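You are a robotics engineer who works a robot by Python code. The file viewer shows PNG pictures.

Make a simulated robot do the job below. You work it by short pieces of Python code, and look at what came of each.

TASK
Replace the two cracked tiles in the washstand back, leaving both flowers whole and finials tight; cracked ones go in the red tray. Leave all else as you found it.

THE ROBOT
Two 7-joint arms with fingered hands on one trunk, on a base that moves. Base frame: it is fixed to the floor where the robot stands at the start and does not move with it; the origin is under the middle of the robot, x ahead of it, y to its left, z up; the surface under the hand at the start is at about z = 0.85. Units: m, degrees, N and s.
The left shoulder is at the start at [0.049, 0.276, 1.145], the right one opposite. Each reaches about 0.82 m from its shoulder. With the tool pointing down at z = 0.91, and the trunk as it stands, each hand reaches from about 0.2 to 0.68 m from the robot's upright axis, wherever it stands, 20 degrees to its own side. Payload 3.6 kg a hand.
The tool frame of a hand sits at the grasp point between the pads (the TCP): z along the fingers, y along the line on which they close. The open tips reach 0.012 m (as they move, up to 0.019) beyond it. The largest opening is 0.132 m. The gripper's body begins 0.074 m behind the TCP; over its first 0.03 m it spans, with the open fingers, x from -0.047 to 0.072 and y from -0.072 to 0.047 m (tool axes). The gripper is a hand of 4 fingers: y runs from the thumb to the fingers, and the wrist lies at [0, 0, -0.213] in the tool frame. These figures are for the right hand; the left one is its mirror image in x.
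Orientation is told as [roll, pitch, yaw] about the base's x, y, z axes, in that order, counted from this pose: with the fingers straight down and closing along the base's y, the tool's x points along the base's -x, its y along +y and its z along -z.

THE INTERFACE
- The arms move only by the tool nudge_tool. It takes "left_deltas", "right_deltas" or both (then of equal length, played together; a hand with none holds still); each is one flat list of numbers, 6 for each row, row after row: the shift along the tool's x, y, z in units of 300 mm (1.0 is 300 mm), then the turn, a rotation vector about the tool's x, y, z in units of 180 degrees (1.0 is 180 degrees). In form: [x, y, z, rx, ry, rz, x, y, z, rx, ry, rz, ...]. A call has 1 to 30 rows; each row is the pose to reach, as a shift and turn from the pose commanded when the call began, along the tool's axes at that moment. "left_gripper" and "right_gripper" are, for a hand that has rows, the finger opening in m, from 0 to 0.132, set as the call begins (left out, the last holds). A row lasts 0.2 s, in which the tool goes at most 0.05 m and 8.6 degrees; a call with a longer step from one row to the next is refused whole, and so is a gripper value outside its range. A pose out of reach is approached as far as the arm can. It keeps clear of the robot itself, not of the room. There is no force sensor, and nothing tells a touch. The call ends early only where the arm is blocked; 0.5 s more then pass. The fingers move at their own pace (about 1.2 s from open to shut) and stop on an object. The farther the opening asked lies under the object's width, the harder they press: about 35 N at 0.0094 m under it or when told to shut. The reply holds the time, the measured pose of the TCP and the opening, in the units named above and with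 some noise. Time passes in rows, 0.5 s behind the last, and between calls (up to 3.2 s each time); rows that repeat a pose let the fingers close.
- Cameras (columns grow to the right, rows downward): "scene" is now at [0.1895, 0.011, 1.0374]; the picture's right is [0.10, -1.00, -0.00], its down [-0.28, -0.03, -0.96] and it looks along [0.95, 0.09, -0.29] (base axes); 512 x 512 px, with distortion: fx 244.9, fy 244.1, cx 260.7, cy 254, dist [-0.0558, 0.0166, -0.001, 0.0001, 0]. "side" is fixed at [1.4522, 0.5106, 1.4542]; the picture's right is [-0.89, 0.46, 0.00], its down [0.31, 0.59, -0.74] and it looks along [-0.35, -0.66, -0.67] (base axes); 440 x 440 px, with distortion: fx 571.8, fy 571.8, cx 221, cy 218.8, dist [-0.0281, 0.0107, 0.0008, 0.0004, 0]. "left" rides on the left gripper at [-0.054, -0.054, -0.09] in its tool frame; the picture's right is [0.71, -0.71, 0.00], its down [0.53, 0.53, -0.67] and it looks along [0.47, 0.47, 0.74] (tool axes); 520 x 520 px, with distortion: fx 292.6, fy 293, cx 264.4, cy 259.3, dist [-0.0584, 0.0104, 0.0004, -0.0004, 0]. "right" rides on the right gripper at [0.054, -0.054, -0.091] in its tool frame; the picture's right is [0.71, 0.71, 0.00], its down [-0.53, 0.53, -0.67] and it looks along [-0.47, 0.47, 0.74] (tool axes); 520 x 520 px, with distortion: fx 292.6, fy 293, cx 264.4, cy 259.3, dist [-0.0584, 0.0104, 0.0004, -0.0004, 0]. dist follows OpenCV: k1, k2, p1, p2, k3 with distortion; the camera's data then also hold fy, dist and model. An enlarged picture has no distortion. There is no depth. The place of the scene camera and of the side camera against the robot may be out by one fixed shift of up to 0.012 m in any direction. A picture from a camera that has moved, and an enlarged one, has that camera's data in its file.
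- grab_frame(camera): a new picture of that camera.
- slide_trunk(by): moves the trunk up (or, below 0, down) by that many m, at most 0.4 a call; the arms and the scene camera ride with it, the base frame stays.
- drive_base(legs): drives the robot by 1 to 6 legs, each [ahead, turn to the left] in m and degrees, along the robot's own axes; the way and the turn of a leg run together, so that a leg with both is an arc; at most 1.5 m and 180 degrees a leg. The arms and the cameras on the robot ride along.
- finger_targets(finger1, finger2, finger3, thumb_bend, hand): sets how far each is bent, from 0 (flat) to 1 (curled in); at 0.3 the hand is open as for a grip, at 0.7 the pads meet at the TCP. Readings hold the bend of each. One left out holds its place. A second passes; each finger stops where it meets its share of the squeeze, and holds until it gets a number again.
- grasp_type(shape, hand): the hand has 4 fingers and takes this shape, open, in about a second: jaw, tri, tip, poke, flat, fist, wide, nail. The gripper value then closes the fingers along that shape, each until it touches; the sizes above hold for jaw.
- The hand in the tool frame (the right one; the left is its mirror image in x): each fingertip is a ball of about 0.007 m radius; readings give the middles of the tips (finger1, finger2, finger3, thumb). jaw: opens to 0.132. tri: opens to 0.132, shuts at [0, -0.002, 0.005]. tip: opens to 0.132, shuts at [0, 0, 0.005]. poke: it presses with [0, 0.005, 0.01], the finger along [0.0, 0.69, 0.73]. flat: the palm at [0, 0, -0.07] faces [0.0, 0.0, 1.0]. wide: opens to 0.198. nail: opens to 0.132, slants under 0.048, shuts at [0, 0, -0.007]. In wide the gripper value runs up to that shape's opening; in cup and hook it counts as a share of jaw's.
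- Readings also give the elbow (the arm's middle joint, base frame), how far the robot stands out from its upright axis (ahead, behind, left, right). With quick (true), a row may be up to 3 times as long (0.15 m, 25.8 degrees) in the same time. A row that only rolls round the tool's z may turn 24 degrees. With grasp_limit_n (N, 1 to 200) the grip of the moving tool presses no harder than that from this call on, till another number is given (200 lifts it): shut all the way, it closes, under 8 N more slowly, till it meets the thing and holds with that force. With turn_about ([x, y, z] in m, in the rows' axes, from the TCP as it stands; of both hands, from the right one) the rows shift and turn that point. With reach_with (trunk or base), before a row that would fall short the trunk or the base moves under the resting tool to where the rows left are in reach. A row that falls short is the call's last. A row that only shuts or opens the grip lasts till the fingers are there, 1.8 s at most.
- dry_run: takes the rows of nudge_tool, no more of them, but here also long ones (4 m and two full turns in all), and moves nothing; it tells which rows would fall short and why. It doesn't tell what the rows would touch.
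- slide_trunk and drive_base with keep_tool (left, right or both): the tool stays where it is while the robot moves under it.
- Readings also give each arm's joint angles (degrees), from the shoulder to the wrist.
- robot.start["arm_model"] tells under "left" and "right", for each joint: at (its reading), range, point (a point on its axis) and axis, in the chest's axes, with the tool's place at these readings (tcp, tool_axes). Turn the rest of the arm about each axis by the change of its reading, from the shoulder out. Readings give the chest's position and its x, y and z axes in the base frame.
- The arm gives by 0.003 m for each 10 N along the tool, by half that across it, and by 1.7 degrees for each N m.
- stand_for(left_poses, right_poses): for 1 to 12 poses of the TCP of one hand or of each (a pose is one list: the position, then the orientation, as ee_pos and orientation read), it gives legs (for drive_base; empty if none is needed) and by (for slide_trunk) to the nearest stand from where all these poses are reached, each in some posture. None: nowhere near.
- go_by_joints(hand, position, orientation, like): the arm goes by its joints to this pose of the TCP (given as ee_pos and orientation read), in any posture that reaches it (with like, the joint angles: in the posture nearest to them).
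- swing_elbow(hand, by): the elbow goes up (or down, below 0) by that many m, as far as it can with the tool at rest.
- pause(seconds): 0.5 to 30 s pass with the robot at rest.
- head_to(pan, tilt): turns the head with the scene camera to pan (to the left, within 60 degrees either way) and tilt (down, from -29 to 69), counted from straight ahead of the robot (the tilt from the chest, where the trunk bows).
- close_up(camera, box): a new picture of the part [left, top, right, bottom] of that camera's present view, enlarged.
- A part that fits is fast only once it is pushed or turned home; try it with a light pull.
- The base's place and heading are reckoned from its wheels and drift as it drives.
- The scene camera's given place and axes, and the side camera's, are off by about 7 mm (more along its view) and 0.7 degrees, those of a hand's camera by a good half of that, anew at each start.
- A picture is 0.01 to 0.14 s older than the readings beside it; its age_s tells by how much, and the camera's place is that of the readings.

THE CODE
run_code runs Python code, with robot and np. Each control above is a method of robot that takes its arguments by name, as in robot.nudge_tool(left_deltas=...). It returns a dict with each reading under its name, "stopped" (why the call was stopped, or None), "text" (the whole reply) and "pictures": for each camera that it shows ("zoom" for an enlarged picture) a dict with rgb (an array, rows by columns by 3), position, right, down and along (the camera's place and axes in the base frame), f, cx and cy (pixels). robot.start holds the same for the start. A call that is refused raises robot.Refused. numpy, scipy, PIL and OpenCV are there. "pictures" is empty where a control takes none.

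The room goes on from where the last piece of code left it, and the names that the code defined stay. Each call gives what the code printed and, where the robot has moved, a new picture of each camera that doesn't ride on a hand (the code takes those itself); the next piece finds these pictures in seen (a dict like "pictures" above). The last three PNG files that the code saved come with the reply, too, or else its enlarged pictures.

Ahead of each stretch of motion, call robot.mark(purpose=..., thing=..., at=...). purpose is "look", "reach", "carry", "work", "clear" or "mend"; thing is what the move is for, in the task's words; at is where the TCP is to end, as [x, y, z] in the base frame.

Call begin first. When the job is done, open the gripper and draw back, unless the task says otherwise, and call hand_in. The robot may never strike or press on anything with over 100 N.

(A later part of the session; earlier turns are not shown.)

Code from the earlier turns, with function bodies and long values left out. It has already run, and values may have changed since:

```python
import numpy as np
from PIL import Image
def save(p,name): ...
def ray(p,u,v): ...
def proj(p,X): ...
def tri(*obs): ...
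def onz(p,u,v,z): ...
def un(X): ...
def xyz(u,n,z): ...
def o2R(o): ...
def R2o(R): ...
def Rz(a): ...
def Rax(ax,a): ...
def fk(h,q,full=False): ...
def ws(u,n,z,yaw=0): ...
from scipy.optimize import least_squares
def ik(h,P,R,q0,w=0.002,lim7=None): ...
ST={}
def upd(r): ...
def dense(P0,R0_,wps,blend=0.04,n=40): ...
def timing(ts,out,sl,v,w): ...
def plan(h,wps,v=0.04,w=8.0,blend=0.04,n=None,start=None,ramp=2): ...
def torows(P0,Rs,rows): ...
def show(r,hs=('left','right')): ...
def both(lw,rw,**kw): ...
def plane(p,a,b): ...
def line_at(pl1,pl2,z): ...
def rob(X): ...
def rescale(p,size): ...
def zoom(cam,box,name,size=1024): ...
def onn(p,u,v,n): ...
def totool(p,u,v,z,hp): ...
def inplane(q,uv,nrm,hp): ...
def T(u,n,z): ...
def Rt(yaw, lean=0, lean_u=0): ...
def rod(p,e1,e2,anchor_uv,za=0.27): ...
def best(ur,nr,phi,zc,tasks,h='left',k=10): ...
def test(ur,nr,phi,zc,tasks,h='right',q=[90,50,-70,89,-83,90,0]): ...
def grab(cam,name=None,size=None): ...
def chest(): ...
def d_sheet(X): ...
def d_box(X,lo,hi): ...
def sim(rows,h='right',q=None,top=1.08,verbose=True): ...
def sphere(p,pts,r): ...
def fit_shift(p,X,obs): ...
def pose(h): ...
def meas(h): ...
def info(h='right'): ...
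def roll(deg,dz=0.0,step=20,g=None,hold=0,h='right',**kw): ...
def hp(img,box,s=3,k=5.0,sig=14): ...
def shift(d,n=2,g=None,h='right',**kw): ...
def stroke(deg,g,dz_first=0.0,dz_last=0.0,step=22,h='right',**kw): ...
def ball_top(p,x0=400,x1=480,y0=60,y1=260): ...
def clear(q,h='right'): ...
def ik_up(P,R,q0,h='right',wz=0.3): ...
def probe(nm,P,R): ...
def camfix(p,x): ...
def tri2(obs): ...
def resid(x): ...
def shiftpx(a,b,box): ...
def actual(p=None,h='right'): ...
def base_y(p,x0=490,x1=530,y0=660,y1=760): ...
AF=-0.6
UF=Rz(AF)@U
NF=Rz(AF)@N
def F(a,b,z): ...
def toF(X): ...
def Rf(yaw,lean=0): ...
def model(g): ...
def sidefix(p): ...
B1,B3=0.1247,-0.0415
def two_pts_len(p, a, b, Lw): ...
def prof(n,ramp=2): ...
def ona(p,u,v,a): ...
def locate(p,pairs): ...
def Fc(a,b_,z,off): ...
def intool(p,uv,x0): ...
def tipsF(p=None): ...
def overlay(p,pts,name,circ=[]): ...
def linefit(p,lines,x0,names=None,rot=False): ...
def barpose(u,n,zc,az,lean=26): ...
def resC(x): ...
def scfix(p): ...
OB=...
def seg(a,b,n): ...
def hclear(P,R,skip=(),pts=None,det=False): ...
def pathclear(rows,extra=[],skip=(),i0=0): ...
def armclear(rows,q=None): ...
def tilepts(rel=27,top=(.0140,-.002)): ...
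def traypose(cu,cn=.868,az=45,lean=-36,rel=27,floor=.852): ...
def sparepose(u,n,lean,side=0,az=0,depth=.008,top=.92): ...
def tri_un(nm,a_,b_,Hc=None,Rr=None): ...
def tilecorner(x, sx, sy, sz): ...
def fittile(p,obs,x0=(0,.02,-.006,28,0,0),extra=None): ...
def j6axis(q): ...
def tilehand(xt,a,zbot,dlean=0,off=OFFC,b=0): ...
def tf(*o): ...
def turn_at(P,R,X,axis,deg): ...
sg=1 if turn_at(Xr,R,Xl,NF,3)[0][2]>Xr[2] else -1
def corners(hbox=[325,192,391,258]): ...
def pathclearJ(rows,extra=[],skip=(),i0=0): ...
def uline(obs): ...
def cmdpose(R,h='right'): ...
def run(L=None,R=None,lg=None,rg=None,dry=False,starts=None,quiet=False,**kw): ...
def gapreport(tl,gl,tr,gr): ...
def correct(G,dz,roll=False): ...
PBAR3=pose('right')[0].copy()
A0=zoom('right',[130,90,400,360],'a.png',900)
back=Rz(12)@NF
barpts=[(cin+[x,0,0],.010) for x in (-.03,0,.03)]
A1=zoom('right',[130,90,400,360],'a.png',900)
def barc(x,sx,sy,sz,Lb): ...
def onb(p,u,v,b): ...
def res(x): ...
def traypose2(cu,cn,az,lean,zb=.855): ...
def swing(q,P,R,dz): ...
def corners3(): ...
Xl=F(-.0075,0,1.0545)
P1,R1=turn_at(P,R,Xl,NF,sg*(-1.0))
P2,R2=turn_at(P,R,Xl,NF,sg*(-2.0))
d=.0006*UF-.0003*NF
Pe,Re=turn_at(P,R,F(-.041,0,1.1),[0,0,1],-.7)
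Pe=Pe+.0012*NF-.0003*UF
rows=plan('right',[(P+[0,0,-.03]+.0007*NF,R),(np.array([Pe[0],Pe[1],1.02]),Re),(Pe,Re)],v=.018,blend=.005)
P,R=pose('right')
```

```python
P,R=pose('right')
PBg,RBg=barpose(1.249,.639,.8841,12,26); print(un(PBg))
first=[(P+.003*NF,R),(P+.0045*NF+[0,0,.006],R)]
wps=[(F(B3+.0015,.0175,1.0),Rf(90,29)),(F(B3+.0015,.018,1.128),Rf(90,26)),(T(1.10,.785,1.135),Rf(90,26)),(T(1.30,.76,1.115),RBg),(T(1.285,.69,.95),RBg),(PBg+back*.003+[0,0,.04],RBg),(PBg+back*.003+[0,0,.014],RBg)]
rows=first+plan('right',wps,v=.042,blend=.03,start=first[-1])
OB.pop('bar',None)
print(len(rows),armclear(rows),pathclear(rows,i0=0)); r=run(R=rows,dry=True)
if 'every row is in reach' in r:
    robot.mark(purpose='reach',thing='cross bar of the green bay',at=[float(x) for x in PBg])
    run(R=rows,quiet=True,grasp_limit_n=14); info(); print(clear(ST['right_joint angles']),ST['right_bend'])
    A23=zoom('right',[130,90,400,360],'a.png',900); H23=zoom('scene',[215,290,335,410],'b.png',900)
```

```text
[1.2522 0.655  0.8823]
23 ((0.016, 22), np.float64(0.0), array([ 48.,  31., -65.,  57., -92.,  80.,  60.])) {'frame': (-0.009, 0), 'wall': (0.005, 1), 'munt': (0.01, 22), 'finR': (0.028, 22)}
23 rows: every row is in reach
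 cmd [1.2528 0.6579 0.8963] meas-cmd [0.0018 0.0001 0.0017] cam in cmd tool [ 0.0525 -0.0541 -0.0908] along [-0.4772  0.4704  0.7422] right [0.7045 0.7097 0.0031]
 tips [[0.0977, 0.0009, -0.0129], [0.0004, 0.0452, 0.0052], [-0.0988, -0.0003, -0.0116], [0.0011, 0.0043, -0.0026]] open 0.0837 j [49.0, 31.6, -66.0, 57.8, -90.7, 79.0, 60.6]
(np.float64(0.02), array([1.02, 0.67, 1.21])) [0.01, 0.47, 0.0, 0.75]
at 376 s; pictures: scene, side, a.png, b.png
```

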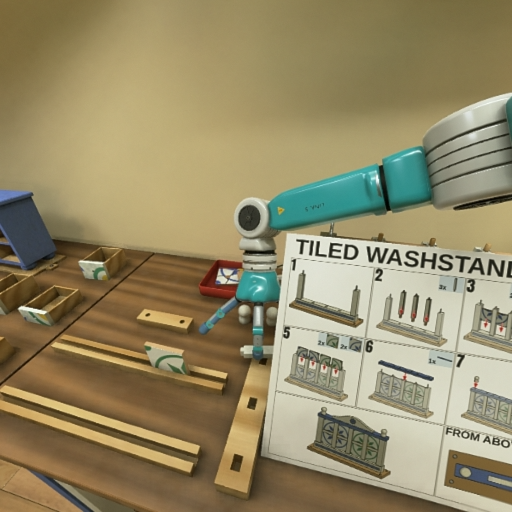

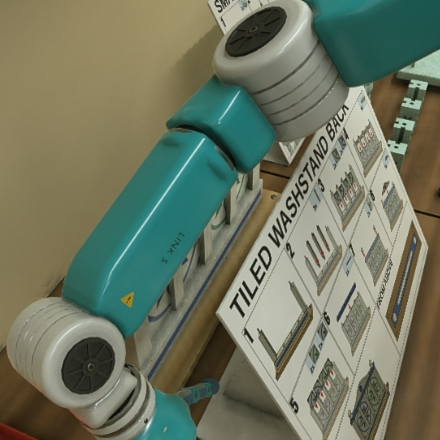

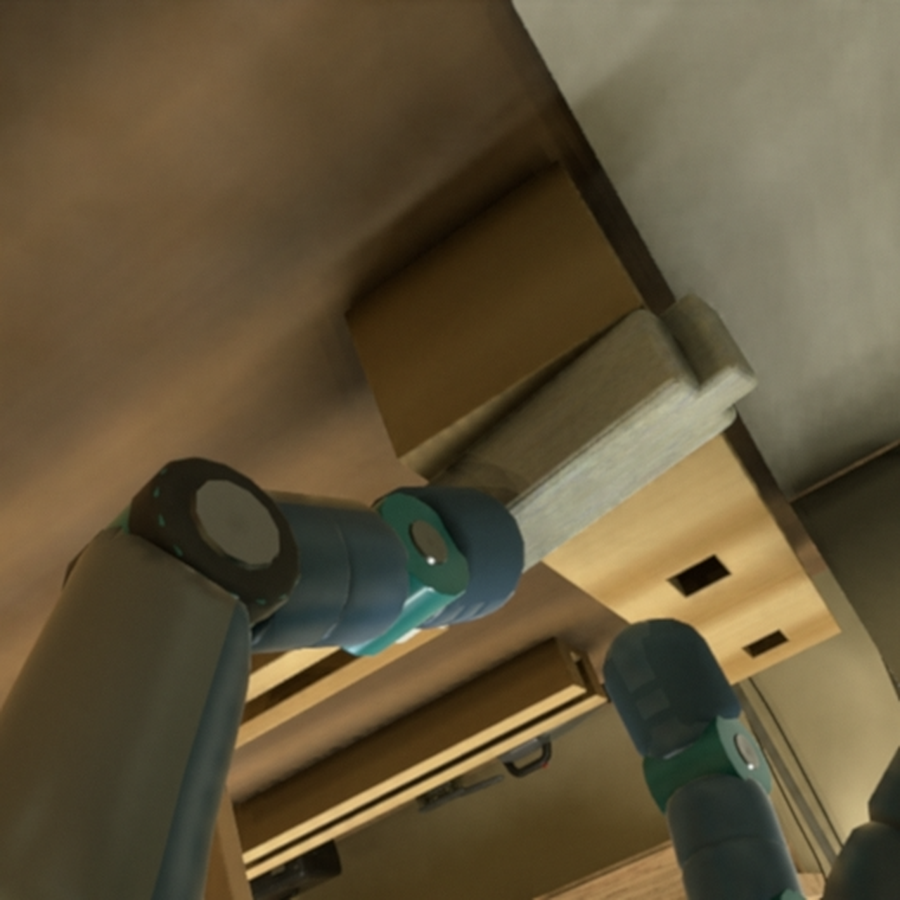

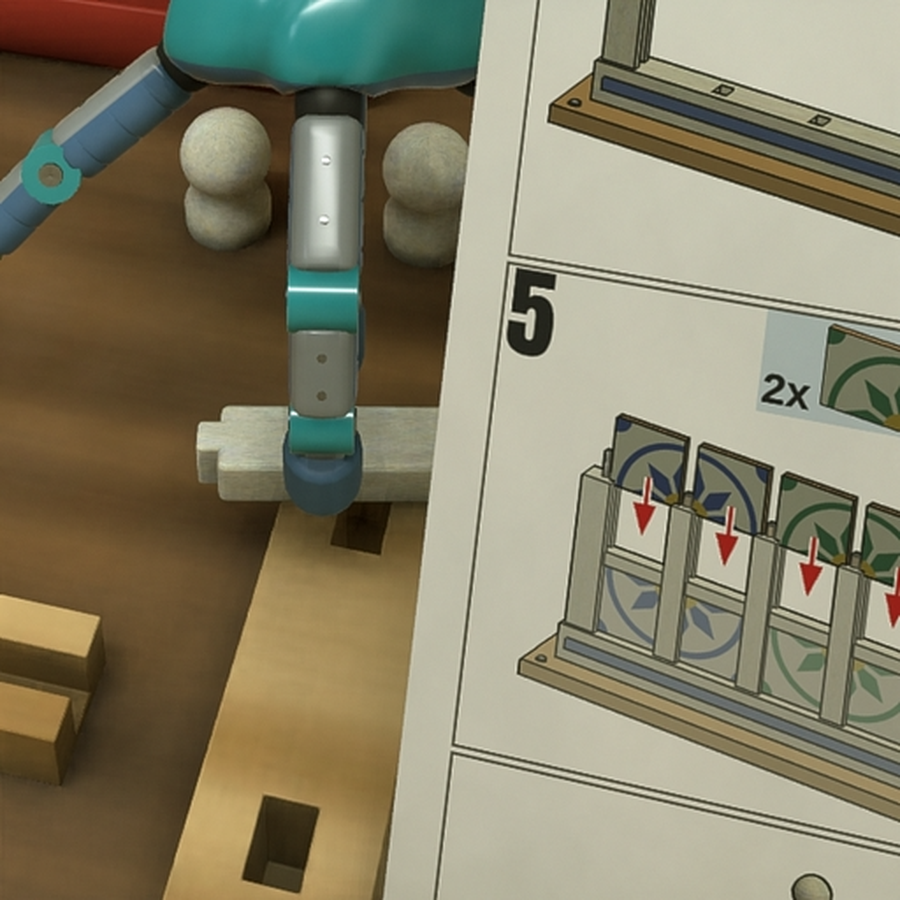

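```python
Pa,Ra=actual(A23); Hs=scfix(H23)
def barw(x,sx,sy,sz):
    Q=Rz(x[2]); return T(x[0],x[1],x[3])+Q@(-UF)*sx*.056/2+Q@(-NF)*sy*.0144/2+np.array([0,0,-sz*.0132/2])
o1=[((1,-1,1),(645,309)),((1,-1,-1),(680,378)),((1,1,-1),(736,420))]
o2=[((-1,1,-1),(218,452)),((-1,1,1),(219,499)),((-1,-1,-1),(222,406))]
def res(x): return np.concatenate([proj(A23,barw(x,*c))[0]-np.array(uv) for c,uv in o1]+[(proj(Hs,barw(x,*c))[0]-np.array(uv))*.7 for c,uv in o2])
s=least_squares(res,[1.249,.639,12,.8836],x_scale=[1e-3,1e-3,1,1e-3]); print(s.x.round(4),res(s.x).round(1))
for uv in [(680,378),(510,512),(736,420),(545,562)]: print(un(onz(A23,*uv,.8902)))
for uv in [(222,406),(437,407),(218,452),(433,454)]: print('sc',un(onz(Hs,*uv,.8902)))
print('TCP',un(Pa),[un(Pa+Ra@np.array(t)).round(4).tolist() for t in ST['right_fingertips']], ST['chest position'],'AF',AF)
```

```text
[1.2478 0.6401 9.8714 0.8848] [-3.6 -2.2  5.   5.1 -5.7  0.4  3.8  4.8  4.4 -2.7  6.   1.4]
[1.2215 0.6515 0.8902]
[1.25   0.6445 0.8902]
[1.2183 0.6346 0.8902]
[1.2533 0.6256 0.8902]
sc [1.2791 0.6437 0.8902]
sc [1.228  0.655  0.8902]
sc [1.2764 0.6309 0.8902]
sc [1.2266 0.6416 0.8902]
TCP [1.2546 0.6578 0.897 ] [[1.1597, 0.6817, 0.9085], [1.2458, 0.6158, 0.9121], [1.3525, 0.6437, 0.9078], [1.253, 0.6553, 0.9012]] [0.9825, 0.5499, 1.3732] AF -0.6
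at 376 s; pictures: none, as the robot has not moved
```

```python
RBg=Rz(13.2)@Rf(90,26); PBg=T(1.2505,.6548,.8815)
run(R=[(PBg+back*.003+[0,0,.008],RBg),(PBg+back*.002+[0,0,.002],RBg),(PBg,RBg)],quiet=True,grasp_limit_n=18)
r=upd(robot.finger_targets(hand='right',finger2=.7)); print(ST['right_bend'],np.array(ST['right_fingertips']).round(4).tolist())
A24=zoom('right',[130,90,400,360],'a.png',900); H24b=zoom('scene',[215,290,335,410],'b.png',900)
```

```text
[0.01, 0.54, 0.0, 0.75] [[0.0977, 0.0009, -0.0129], [0.0004, 0.0314, 0.0102], [-0.0988, -0.0003, -0.0116], [0.0011, 0.0043, -0.0026]]
at 378 s; pictures: scene, side, a.png, b.png
```

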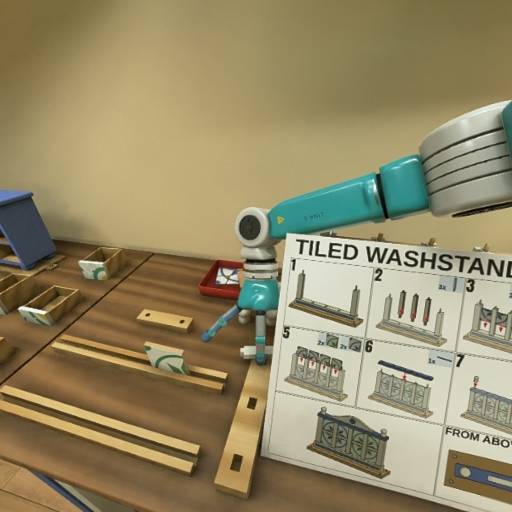

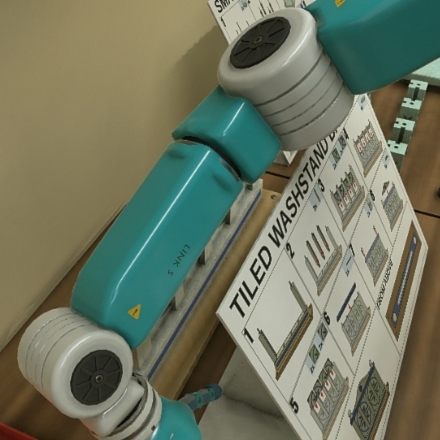

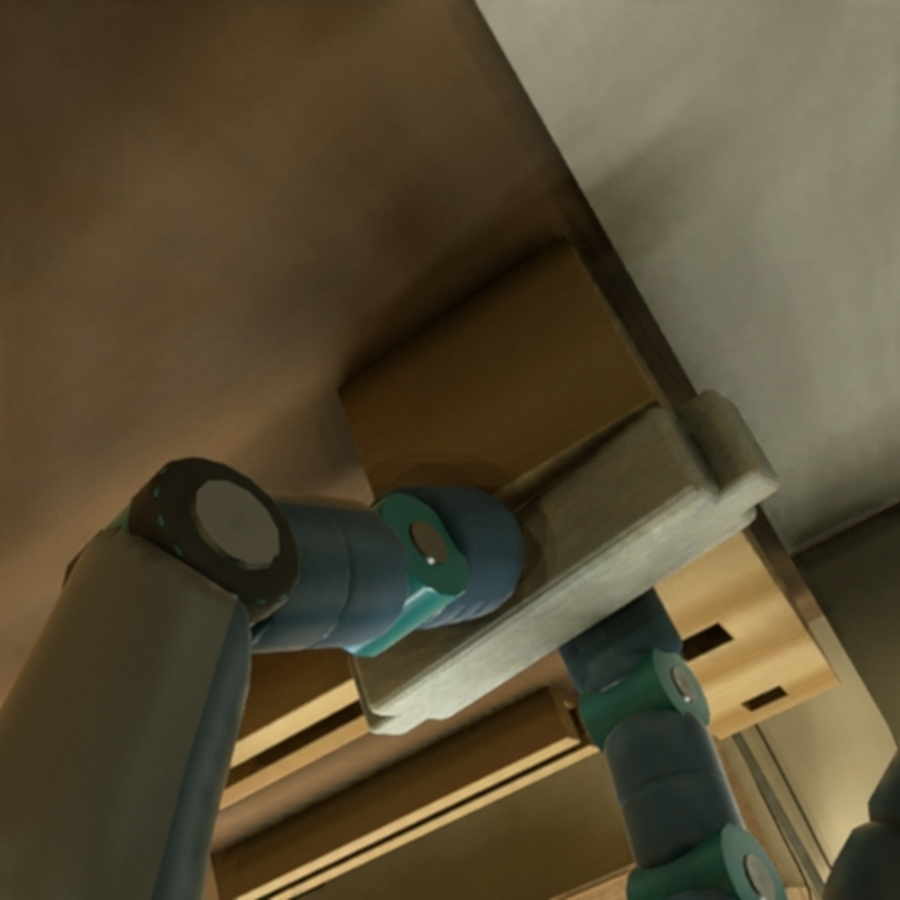

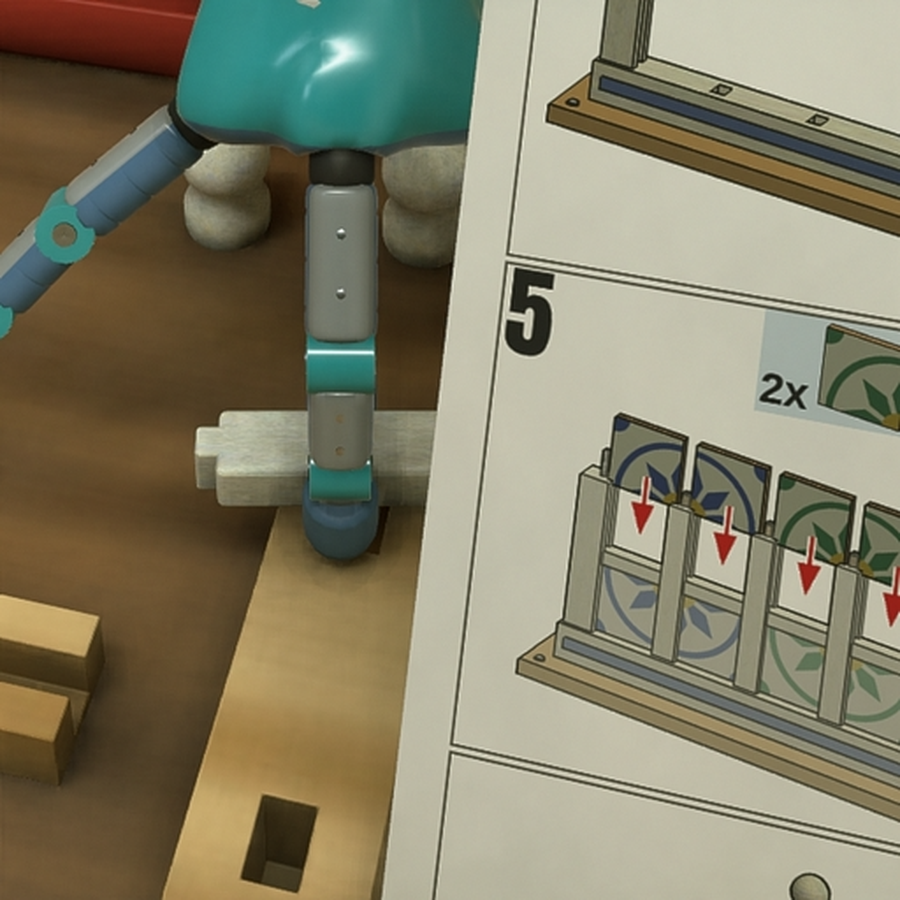

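```python
robot.mark(purpose='carry',thing='cross bar of the green bay',at=[float(x) for x in PBAR3])
P,R=pose('right')
run(R=[(P+[0,0,z],R) for z in (0,0,0,.003,.009,.016)],quiet=True); print(ST['right_bend'],np.array(ST['right_fingertips']).round(4).tolist())
A25=zoom('right',[130,90,400,360],'a.png',900); H25=zoom('scene',[215,290,335,410],'b.png',900)
```

```text
[0.01, 0.55, 0.0, 0.75] [[0.0977, 0.0009, -0.0129], [-0.0003, 0.0286, 0.0107], [-0.0988, -0.0003, -0.0116], [0.0, 0.0031, -0.0016]]
at 379 s; pictures: scene, side, a.png, b.png
```

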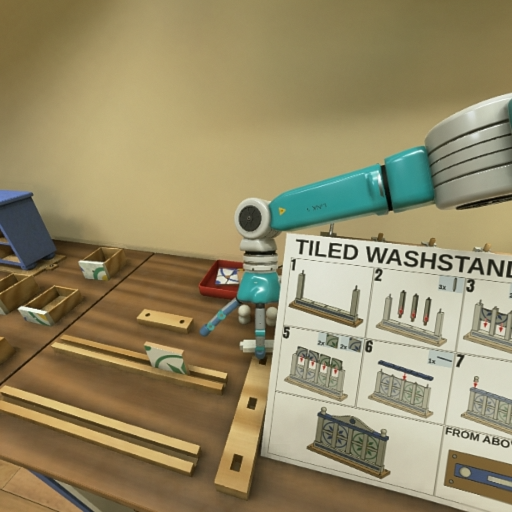

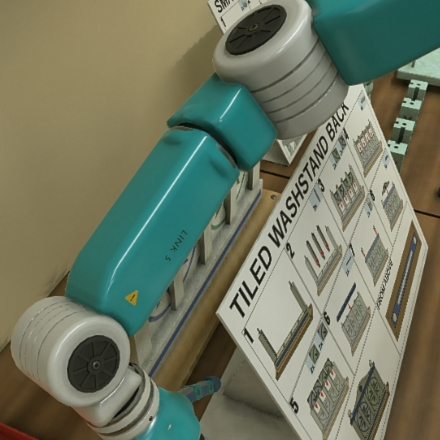

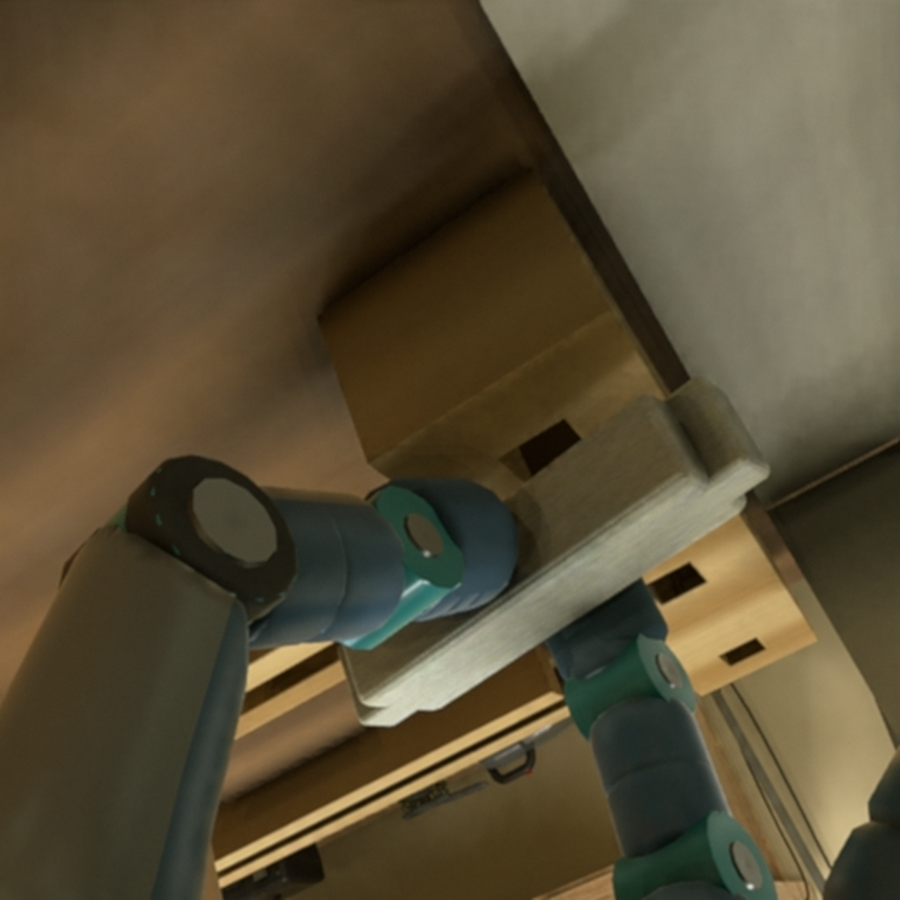

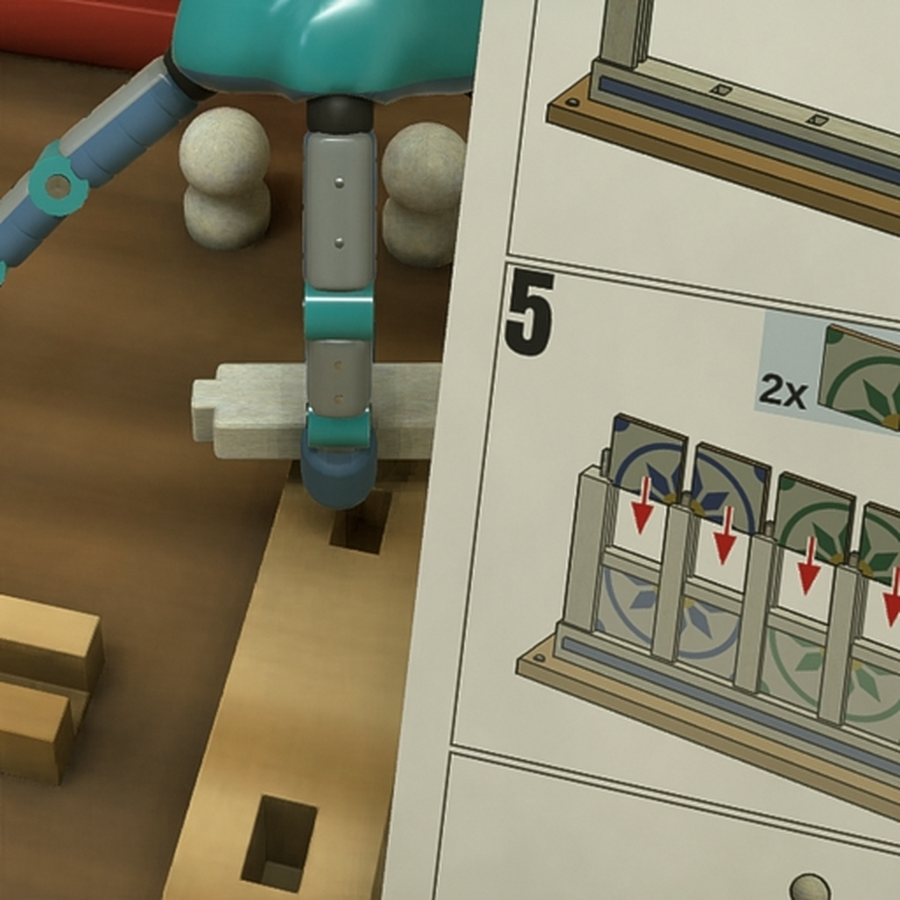

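```python
def fitbar(p,obs):
    Pa,Ra=actual(p)
    def res(x): return np.concatenate([proj(p,Pa+Ra@barc(np.r_[x,.0144],*c,.0565))[0]-np.array(uv) for c,uv in obs])
    s=least_squares(res,[0,.014,.0057,22,0,0],x_scale=[1e-3]*3+[1]*3); print((s.x[:3]*1000).round(1),s.x[3:].round(1),np.abs(res(s.x)).max().round(1)); return s.x
xo=fitbar(A1,[((1,-1,1),(640,365)),((1,-1,-1),(683,433)),((-1,-1,-1),(368,692)),((-1,1,-1),(432,711)),((1,1,-1),(741,480))])
xb=fitbar(A25,[((1,-1,1),(650,397)),((1,-1,-1),(692,473)),((-1,-1,-1),(368,706)),((-1,1,-1),(435,711)),((1,1,-1),(746,503))])
Pa,Ra=actual(A0); print('bar centre when in grooves',toF(Pa+Ra@xo[:3]).round(4),'TCP',toF(Pa).round(4))
Rb=Rf(90,26); print('offset now',toF(F(0,0,0)+Rb@xb[:3]).round(4))
```

```text
[ 0.3 14.7  8.7] [17.4 -5.1 -0.3] 2.3
[-0.8 16.   7.2] [24.8 -1.   0.2] 4.6
bar centre when in grooves [-0.0402 -0.0016  1.0388] TCP [-0.04    0.0154  1.0403]
offset now [ 0.0008 -0.0175  0.0005]
at 379 s; pictures: none, as the robot has not moved
```

```python
P,R=pose('right')
Rb=Rf(90,25); Pb=F(-.0413,.016,1.0665)
wps=[(P+[0,0,.02],R),(T(1.285,.69,.96),R),(T(1.30,.76,1.115),Rz(8)@Rf(90,25)),(T(1.10,.785,1.135),Rb),(Pb+[0,0,.055],Rb),(Pb+[0,0,.004],Rb)]
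rows=plan('right',wps,v=.036,blend=.03)+[(Pb,Rb)]
print(len(rows),armclear(rows),pathclear(rows,extra=barpts,i0=1)); print([toF(p_).round(4).tolist() for p_,_ in rows[-5:]])
r=run(R=rows,dry=True)
if 'every row is in reach' in r:
    run(R=rows,quiet=True); info(); tipsF()
    Hh,Db,Da=corners3(); A26=zoom('right',[130,110,440,420],'a.png',1100)
```

```text
21 ((0.024, 0), np.float64(0.0), array([ 31.,  89., -54.,  87., -68.,  83.,  45.])) {'frame': (-0.01, 18), 'wall': (0.025, 17)}
[[-0.0116, 0.0143, 1.124], [-0.0399, 0.0159, 1.1061], [-0.0413, 0.016, 1.0824], [-0.0413, 0.016, 1.0705], [-0.0413, 0.016, 1.0665]]
21 rows: every row is in reach
 cmd [0.9435 0.7926 1.0665] meas-cmd [-0.0005  0.0012 -0.0016] cam in cmd tool [ 0.0551 -0.0545 -0.0882] along [-0.4803  0.4688  0.7413] right [0.7037 0.7105 0.0064]
 tips [[0.0977, 0.0009, -0.0129], [-0.0003, 0.0286, 0.0107], [-0.0988, -0.0003, -0.0116], [0.0, 0.0031, -0.0016]] open 0.0837 j [27.7, 88.8, -49.0, 87.5, -68.9, 84.0, 45.6]
TCP [-0.0417  0.0156  1.0647] tips [[-0.1395, 0.0198, 1.0761], [-0.0413, -0.0148, 1.067], [0.057, 0.0212, 1.0758], [-0.0417, 0.0135, 1.0674]]
at 384 s; pictures: scene, side, h.png, s.png, a.png
```

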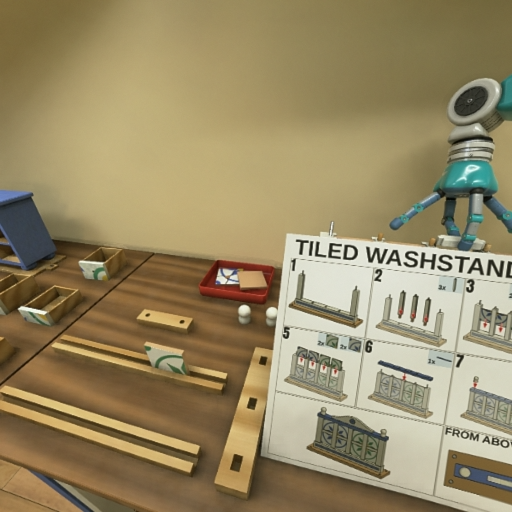

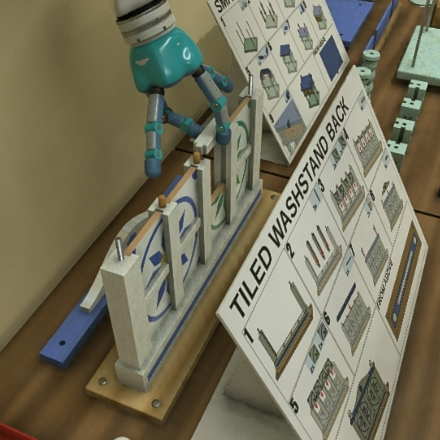

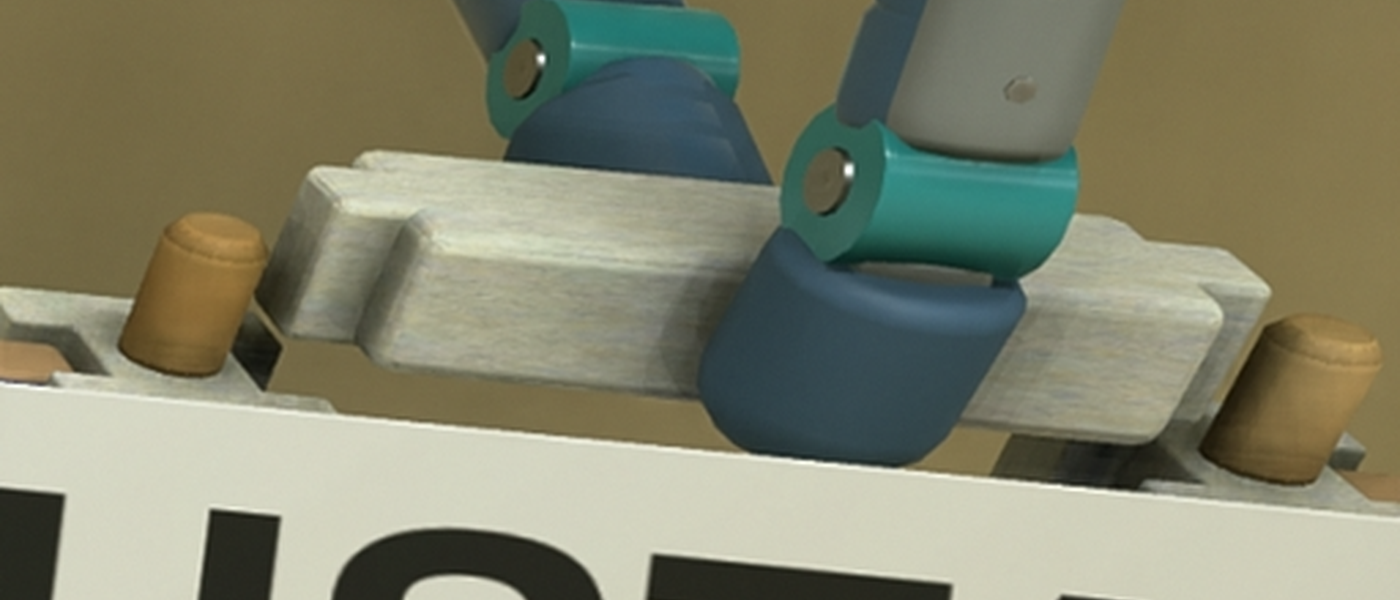

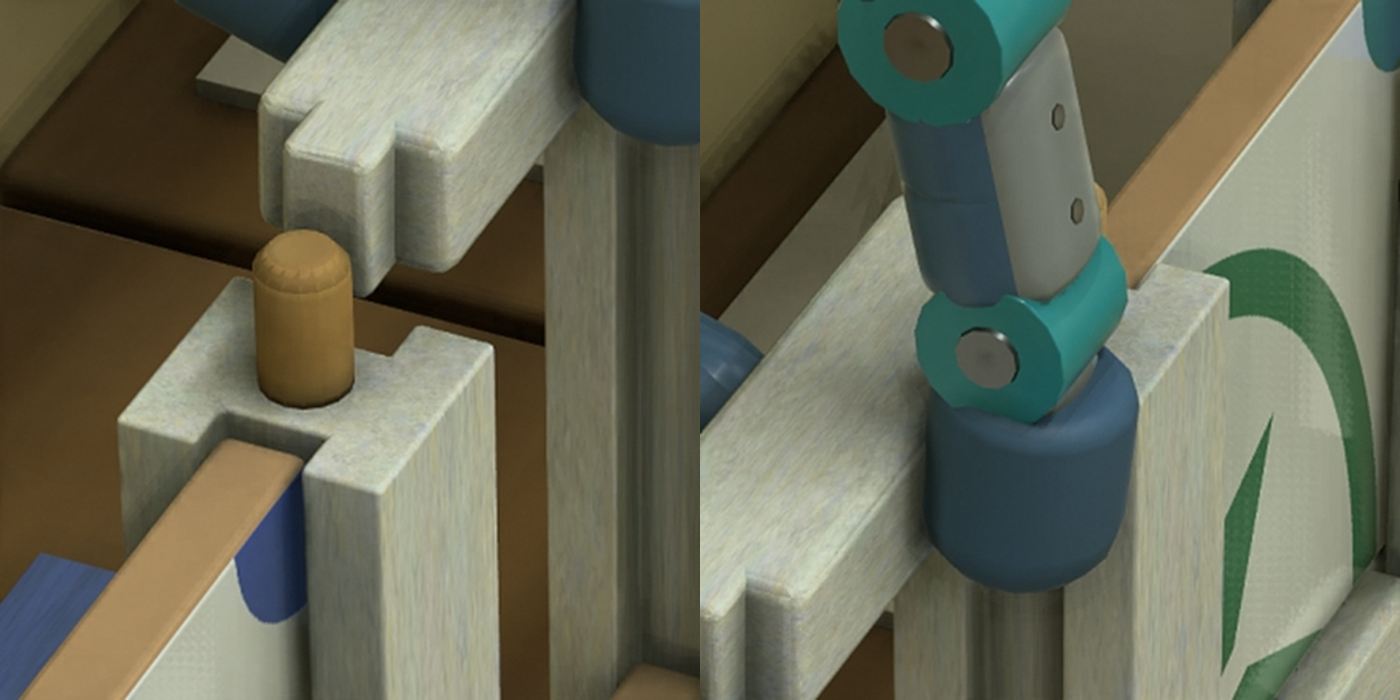

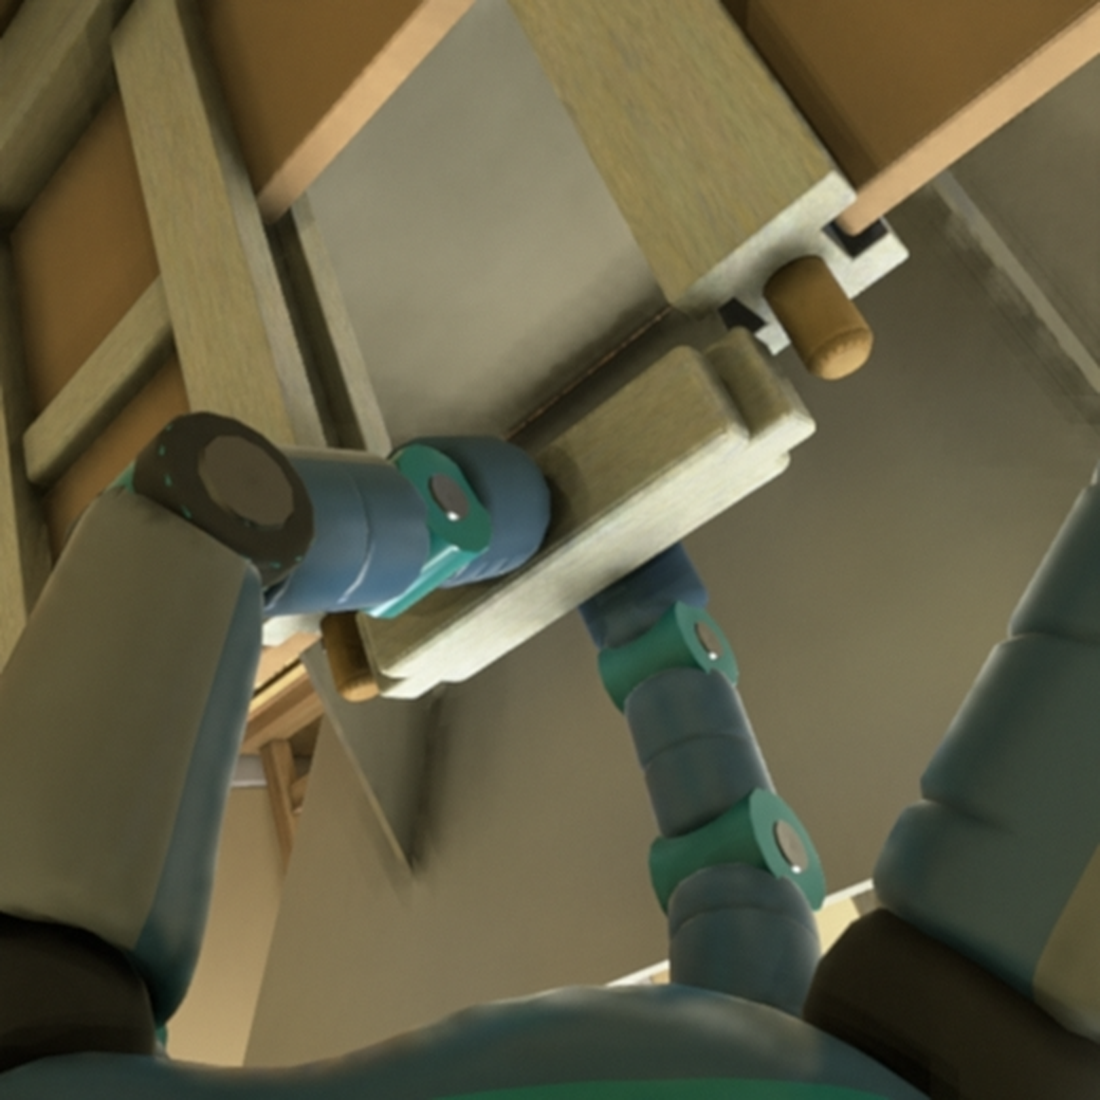

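```python
a,_=tf((Hh,288,789),(Db,368,297)); g,_=tf((Hh,270,845),(Db,392,356)); print('left bottom',a.round(4),g.round(4),((a-g)*1000).round(1))
at,_=tf((Hh,335,655),(Db,373,168)); print('left top',at.round(4),((at-g)*1000).round(1))
a2,e=tf((Hh,1271,737),(A26,816,428)); g2,e2=tf((Hh,1203,937),(A26,768,324)); print('right top',a2.round(4),g2.round(4),((a2-g2)*1000).round(1),e,e2)
# heading of the bar's long edges in the side view, taken level
p1=toF(onz(Db,447,150,at[2])); p2=toF(onz(Db,562,0,at[2])); print('front top edge',p1.round(4),p2.round(4),np.degrees((p2[1]-p1[1])/(p1[0]-p2[0])))
p1=toF(onz(Da,0,432,at[2])); p2=toF(onz(Da,192,200,at[2])); print('back top edge',p1.round(4),p2.round(4),np.degrees((p2[1]-p1[1])/(p1[0]-p2[0])))
```

```text
left bottom [-0.0061 -0.0028  1.0609] [-0.0053 -0.0053  1.0564] [-0.9  2.4  4.5]
left top [-0.0048 -0.0043  1.0746] [ 0.5  1.  18.2]
right top [-0.0761 -0.0003  1.0734] [-0.0765 -0.0042  1.0564] [ 0.4  3.9 17. ] 0.0003 0.0002
front top edge [-0.0092 -0.0087  1.0746] [-0.0324 -0.0085  1.0746] 0.49332027408266355
back top edge [-0.0276  0.0085  1.0746] [-0.0663  0.0084  1.0746] -0.15068888339199493
at 384 s; pictures: none, as the robot has not moved
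```

```python
P,R=pose('right'); P1=P-.0009*NF-.0004*UF
run(R=[(P1+[0,0,-z],R) for z in (.001,.003,.006,.0085)],quiet=True); tipsF()
Hh,Db,Da=corners3(); A27=zoom('right',[130,110,440,420],'a.png',1100)
```

```text
TCP [-0.0409  0.0154  1.0592] tips [[-0.1387, 0.0196, 1.0706], [-0.0405, -0.0151, 1.0615], [0.0578, 0.0208, 1.0703], [-0.0409, 0.0132, 1.062]]
at 385 s; pictures: scene, side, h.png, s.png, a.png
```

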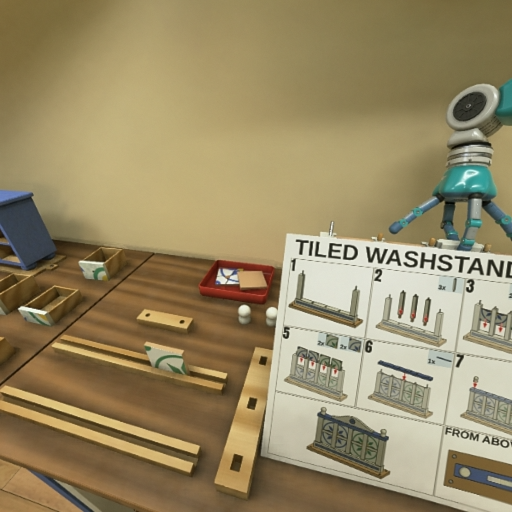

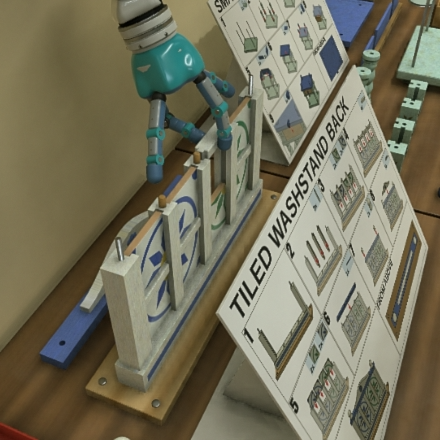

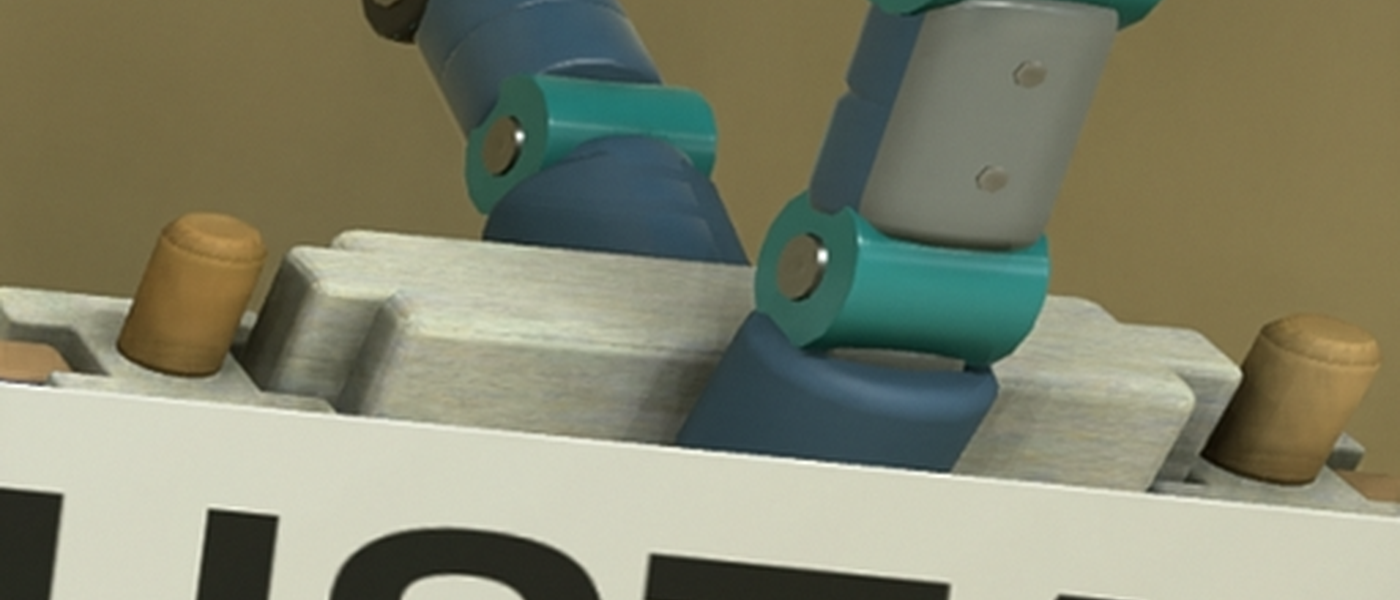

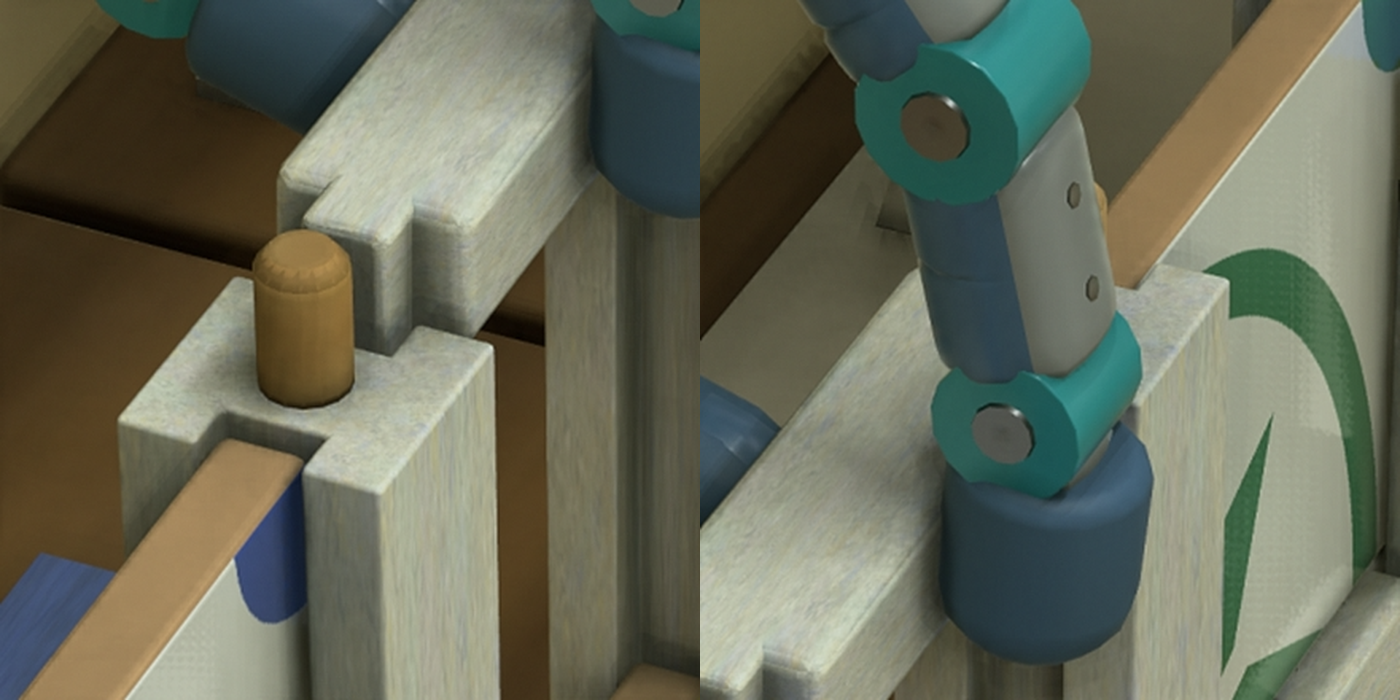

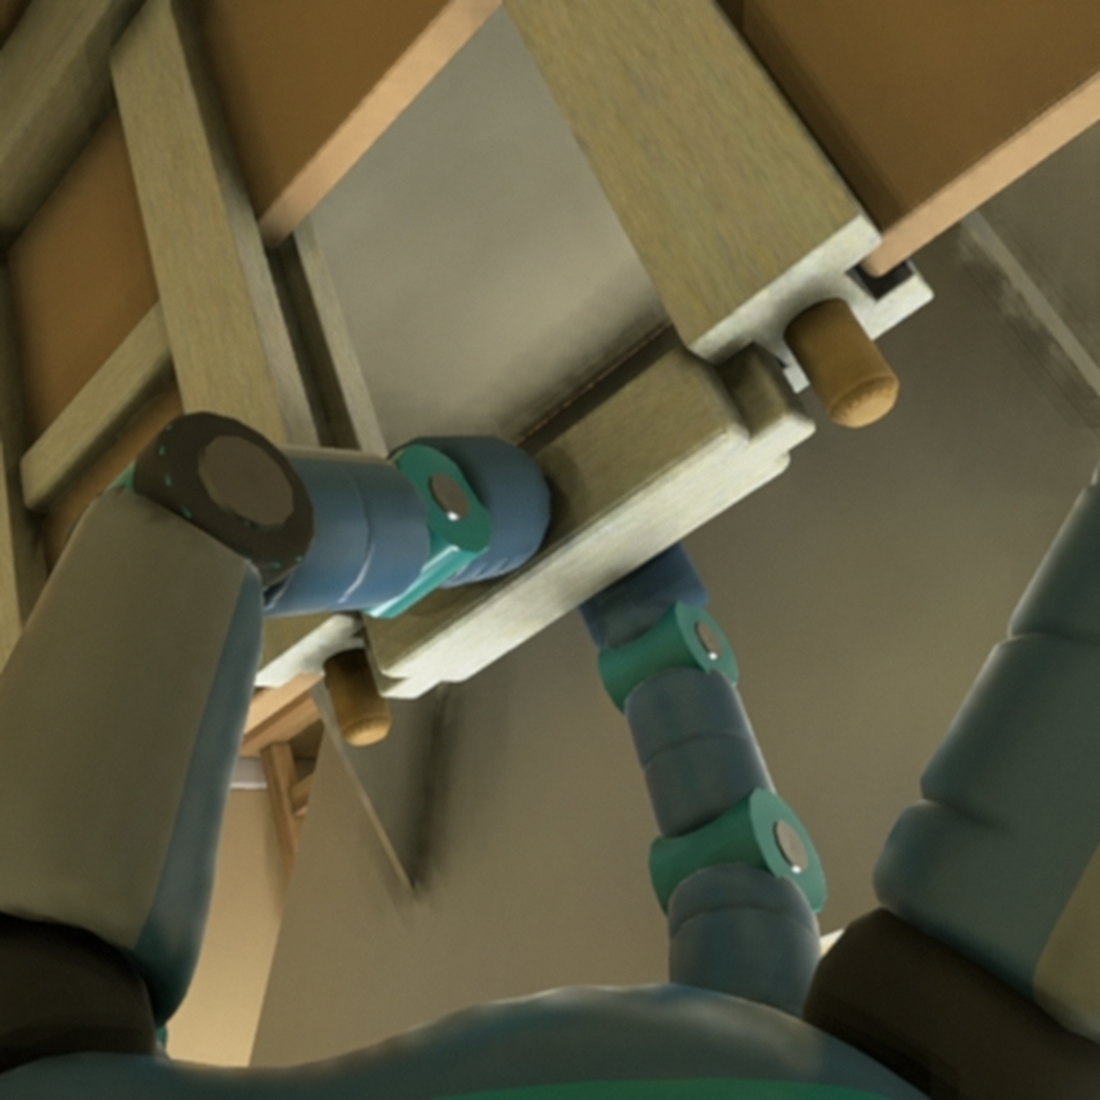

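```python
S1=zoom('side',[90,215,150,275],None,600); S2=zoom('side',[135,180,195,240],None,600); S3=zoom('side',[170,135,230,195],None,600); S5=zoom('side',[222,60,282,120],None,600)
Image.fromarray(np.concatenate([np.concatenate([S1['rgb'],S2['rgb']],1),np.concatenate([S3['rgb'],S5['rgb']],1)],0)).save('a.png')
Hp=zoom('scene',[315,195,405,285],'b.png',1350)
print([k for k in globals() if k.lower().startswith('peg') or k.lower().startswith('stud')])
```

```text
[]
at 385 s; pictures: a.png, b.png
```

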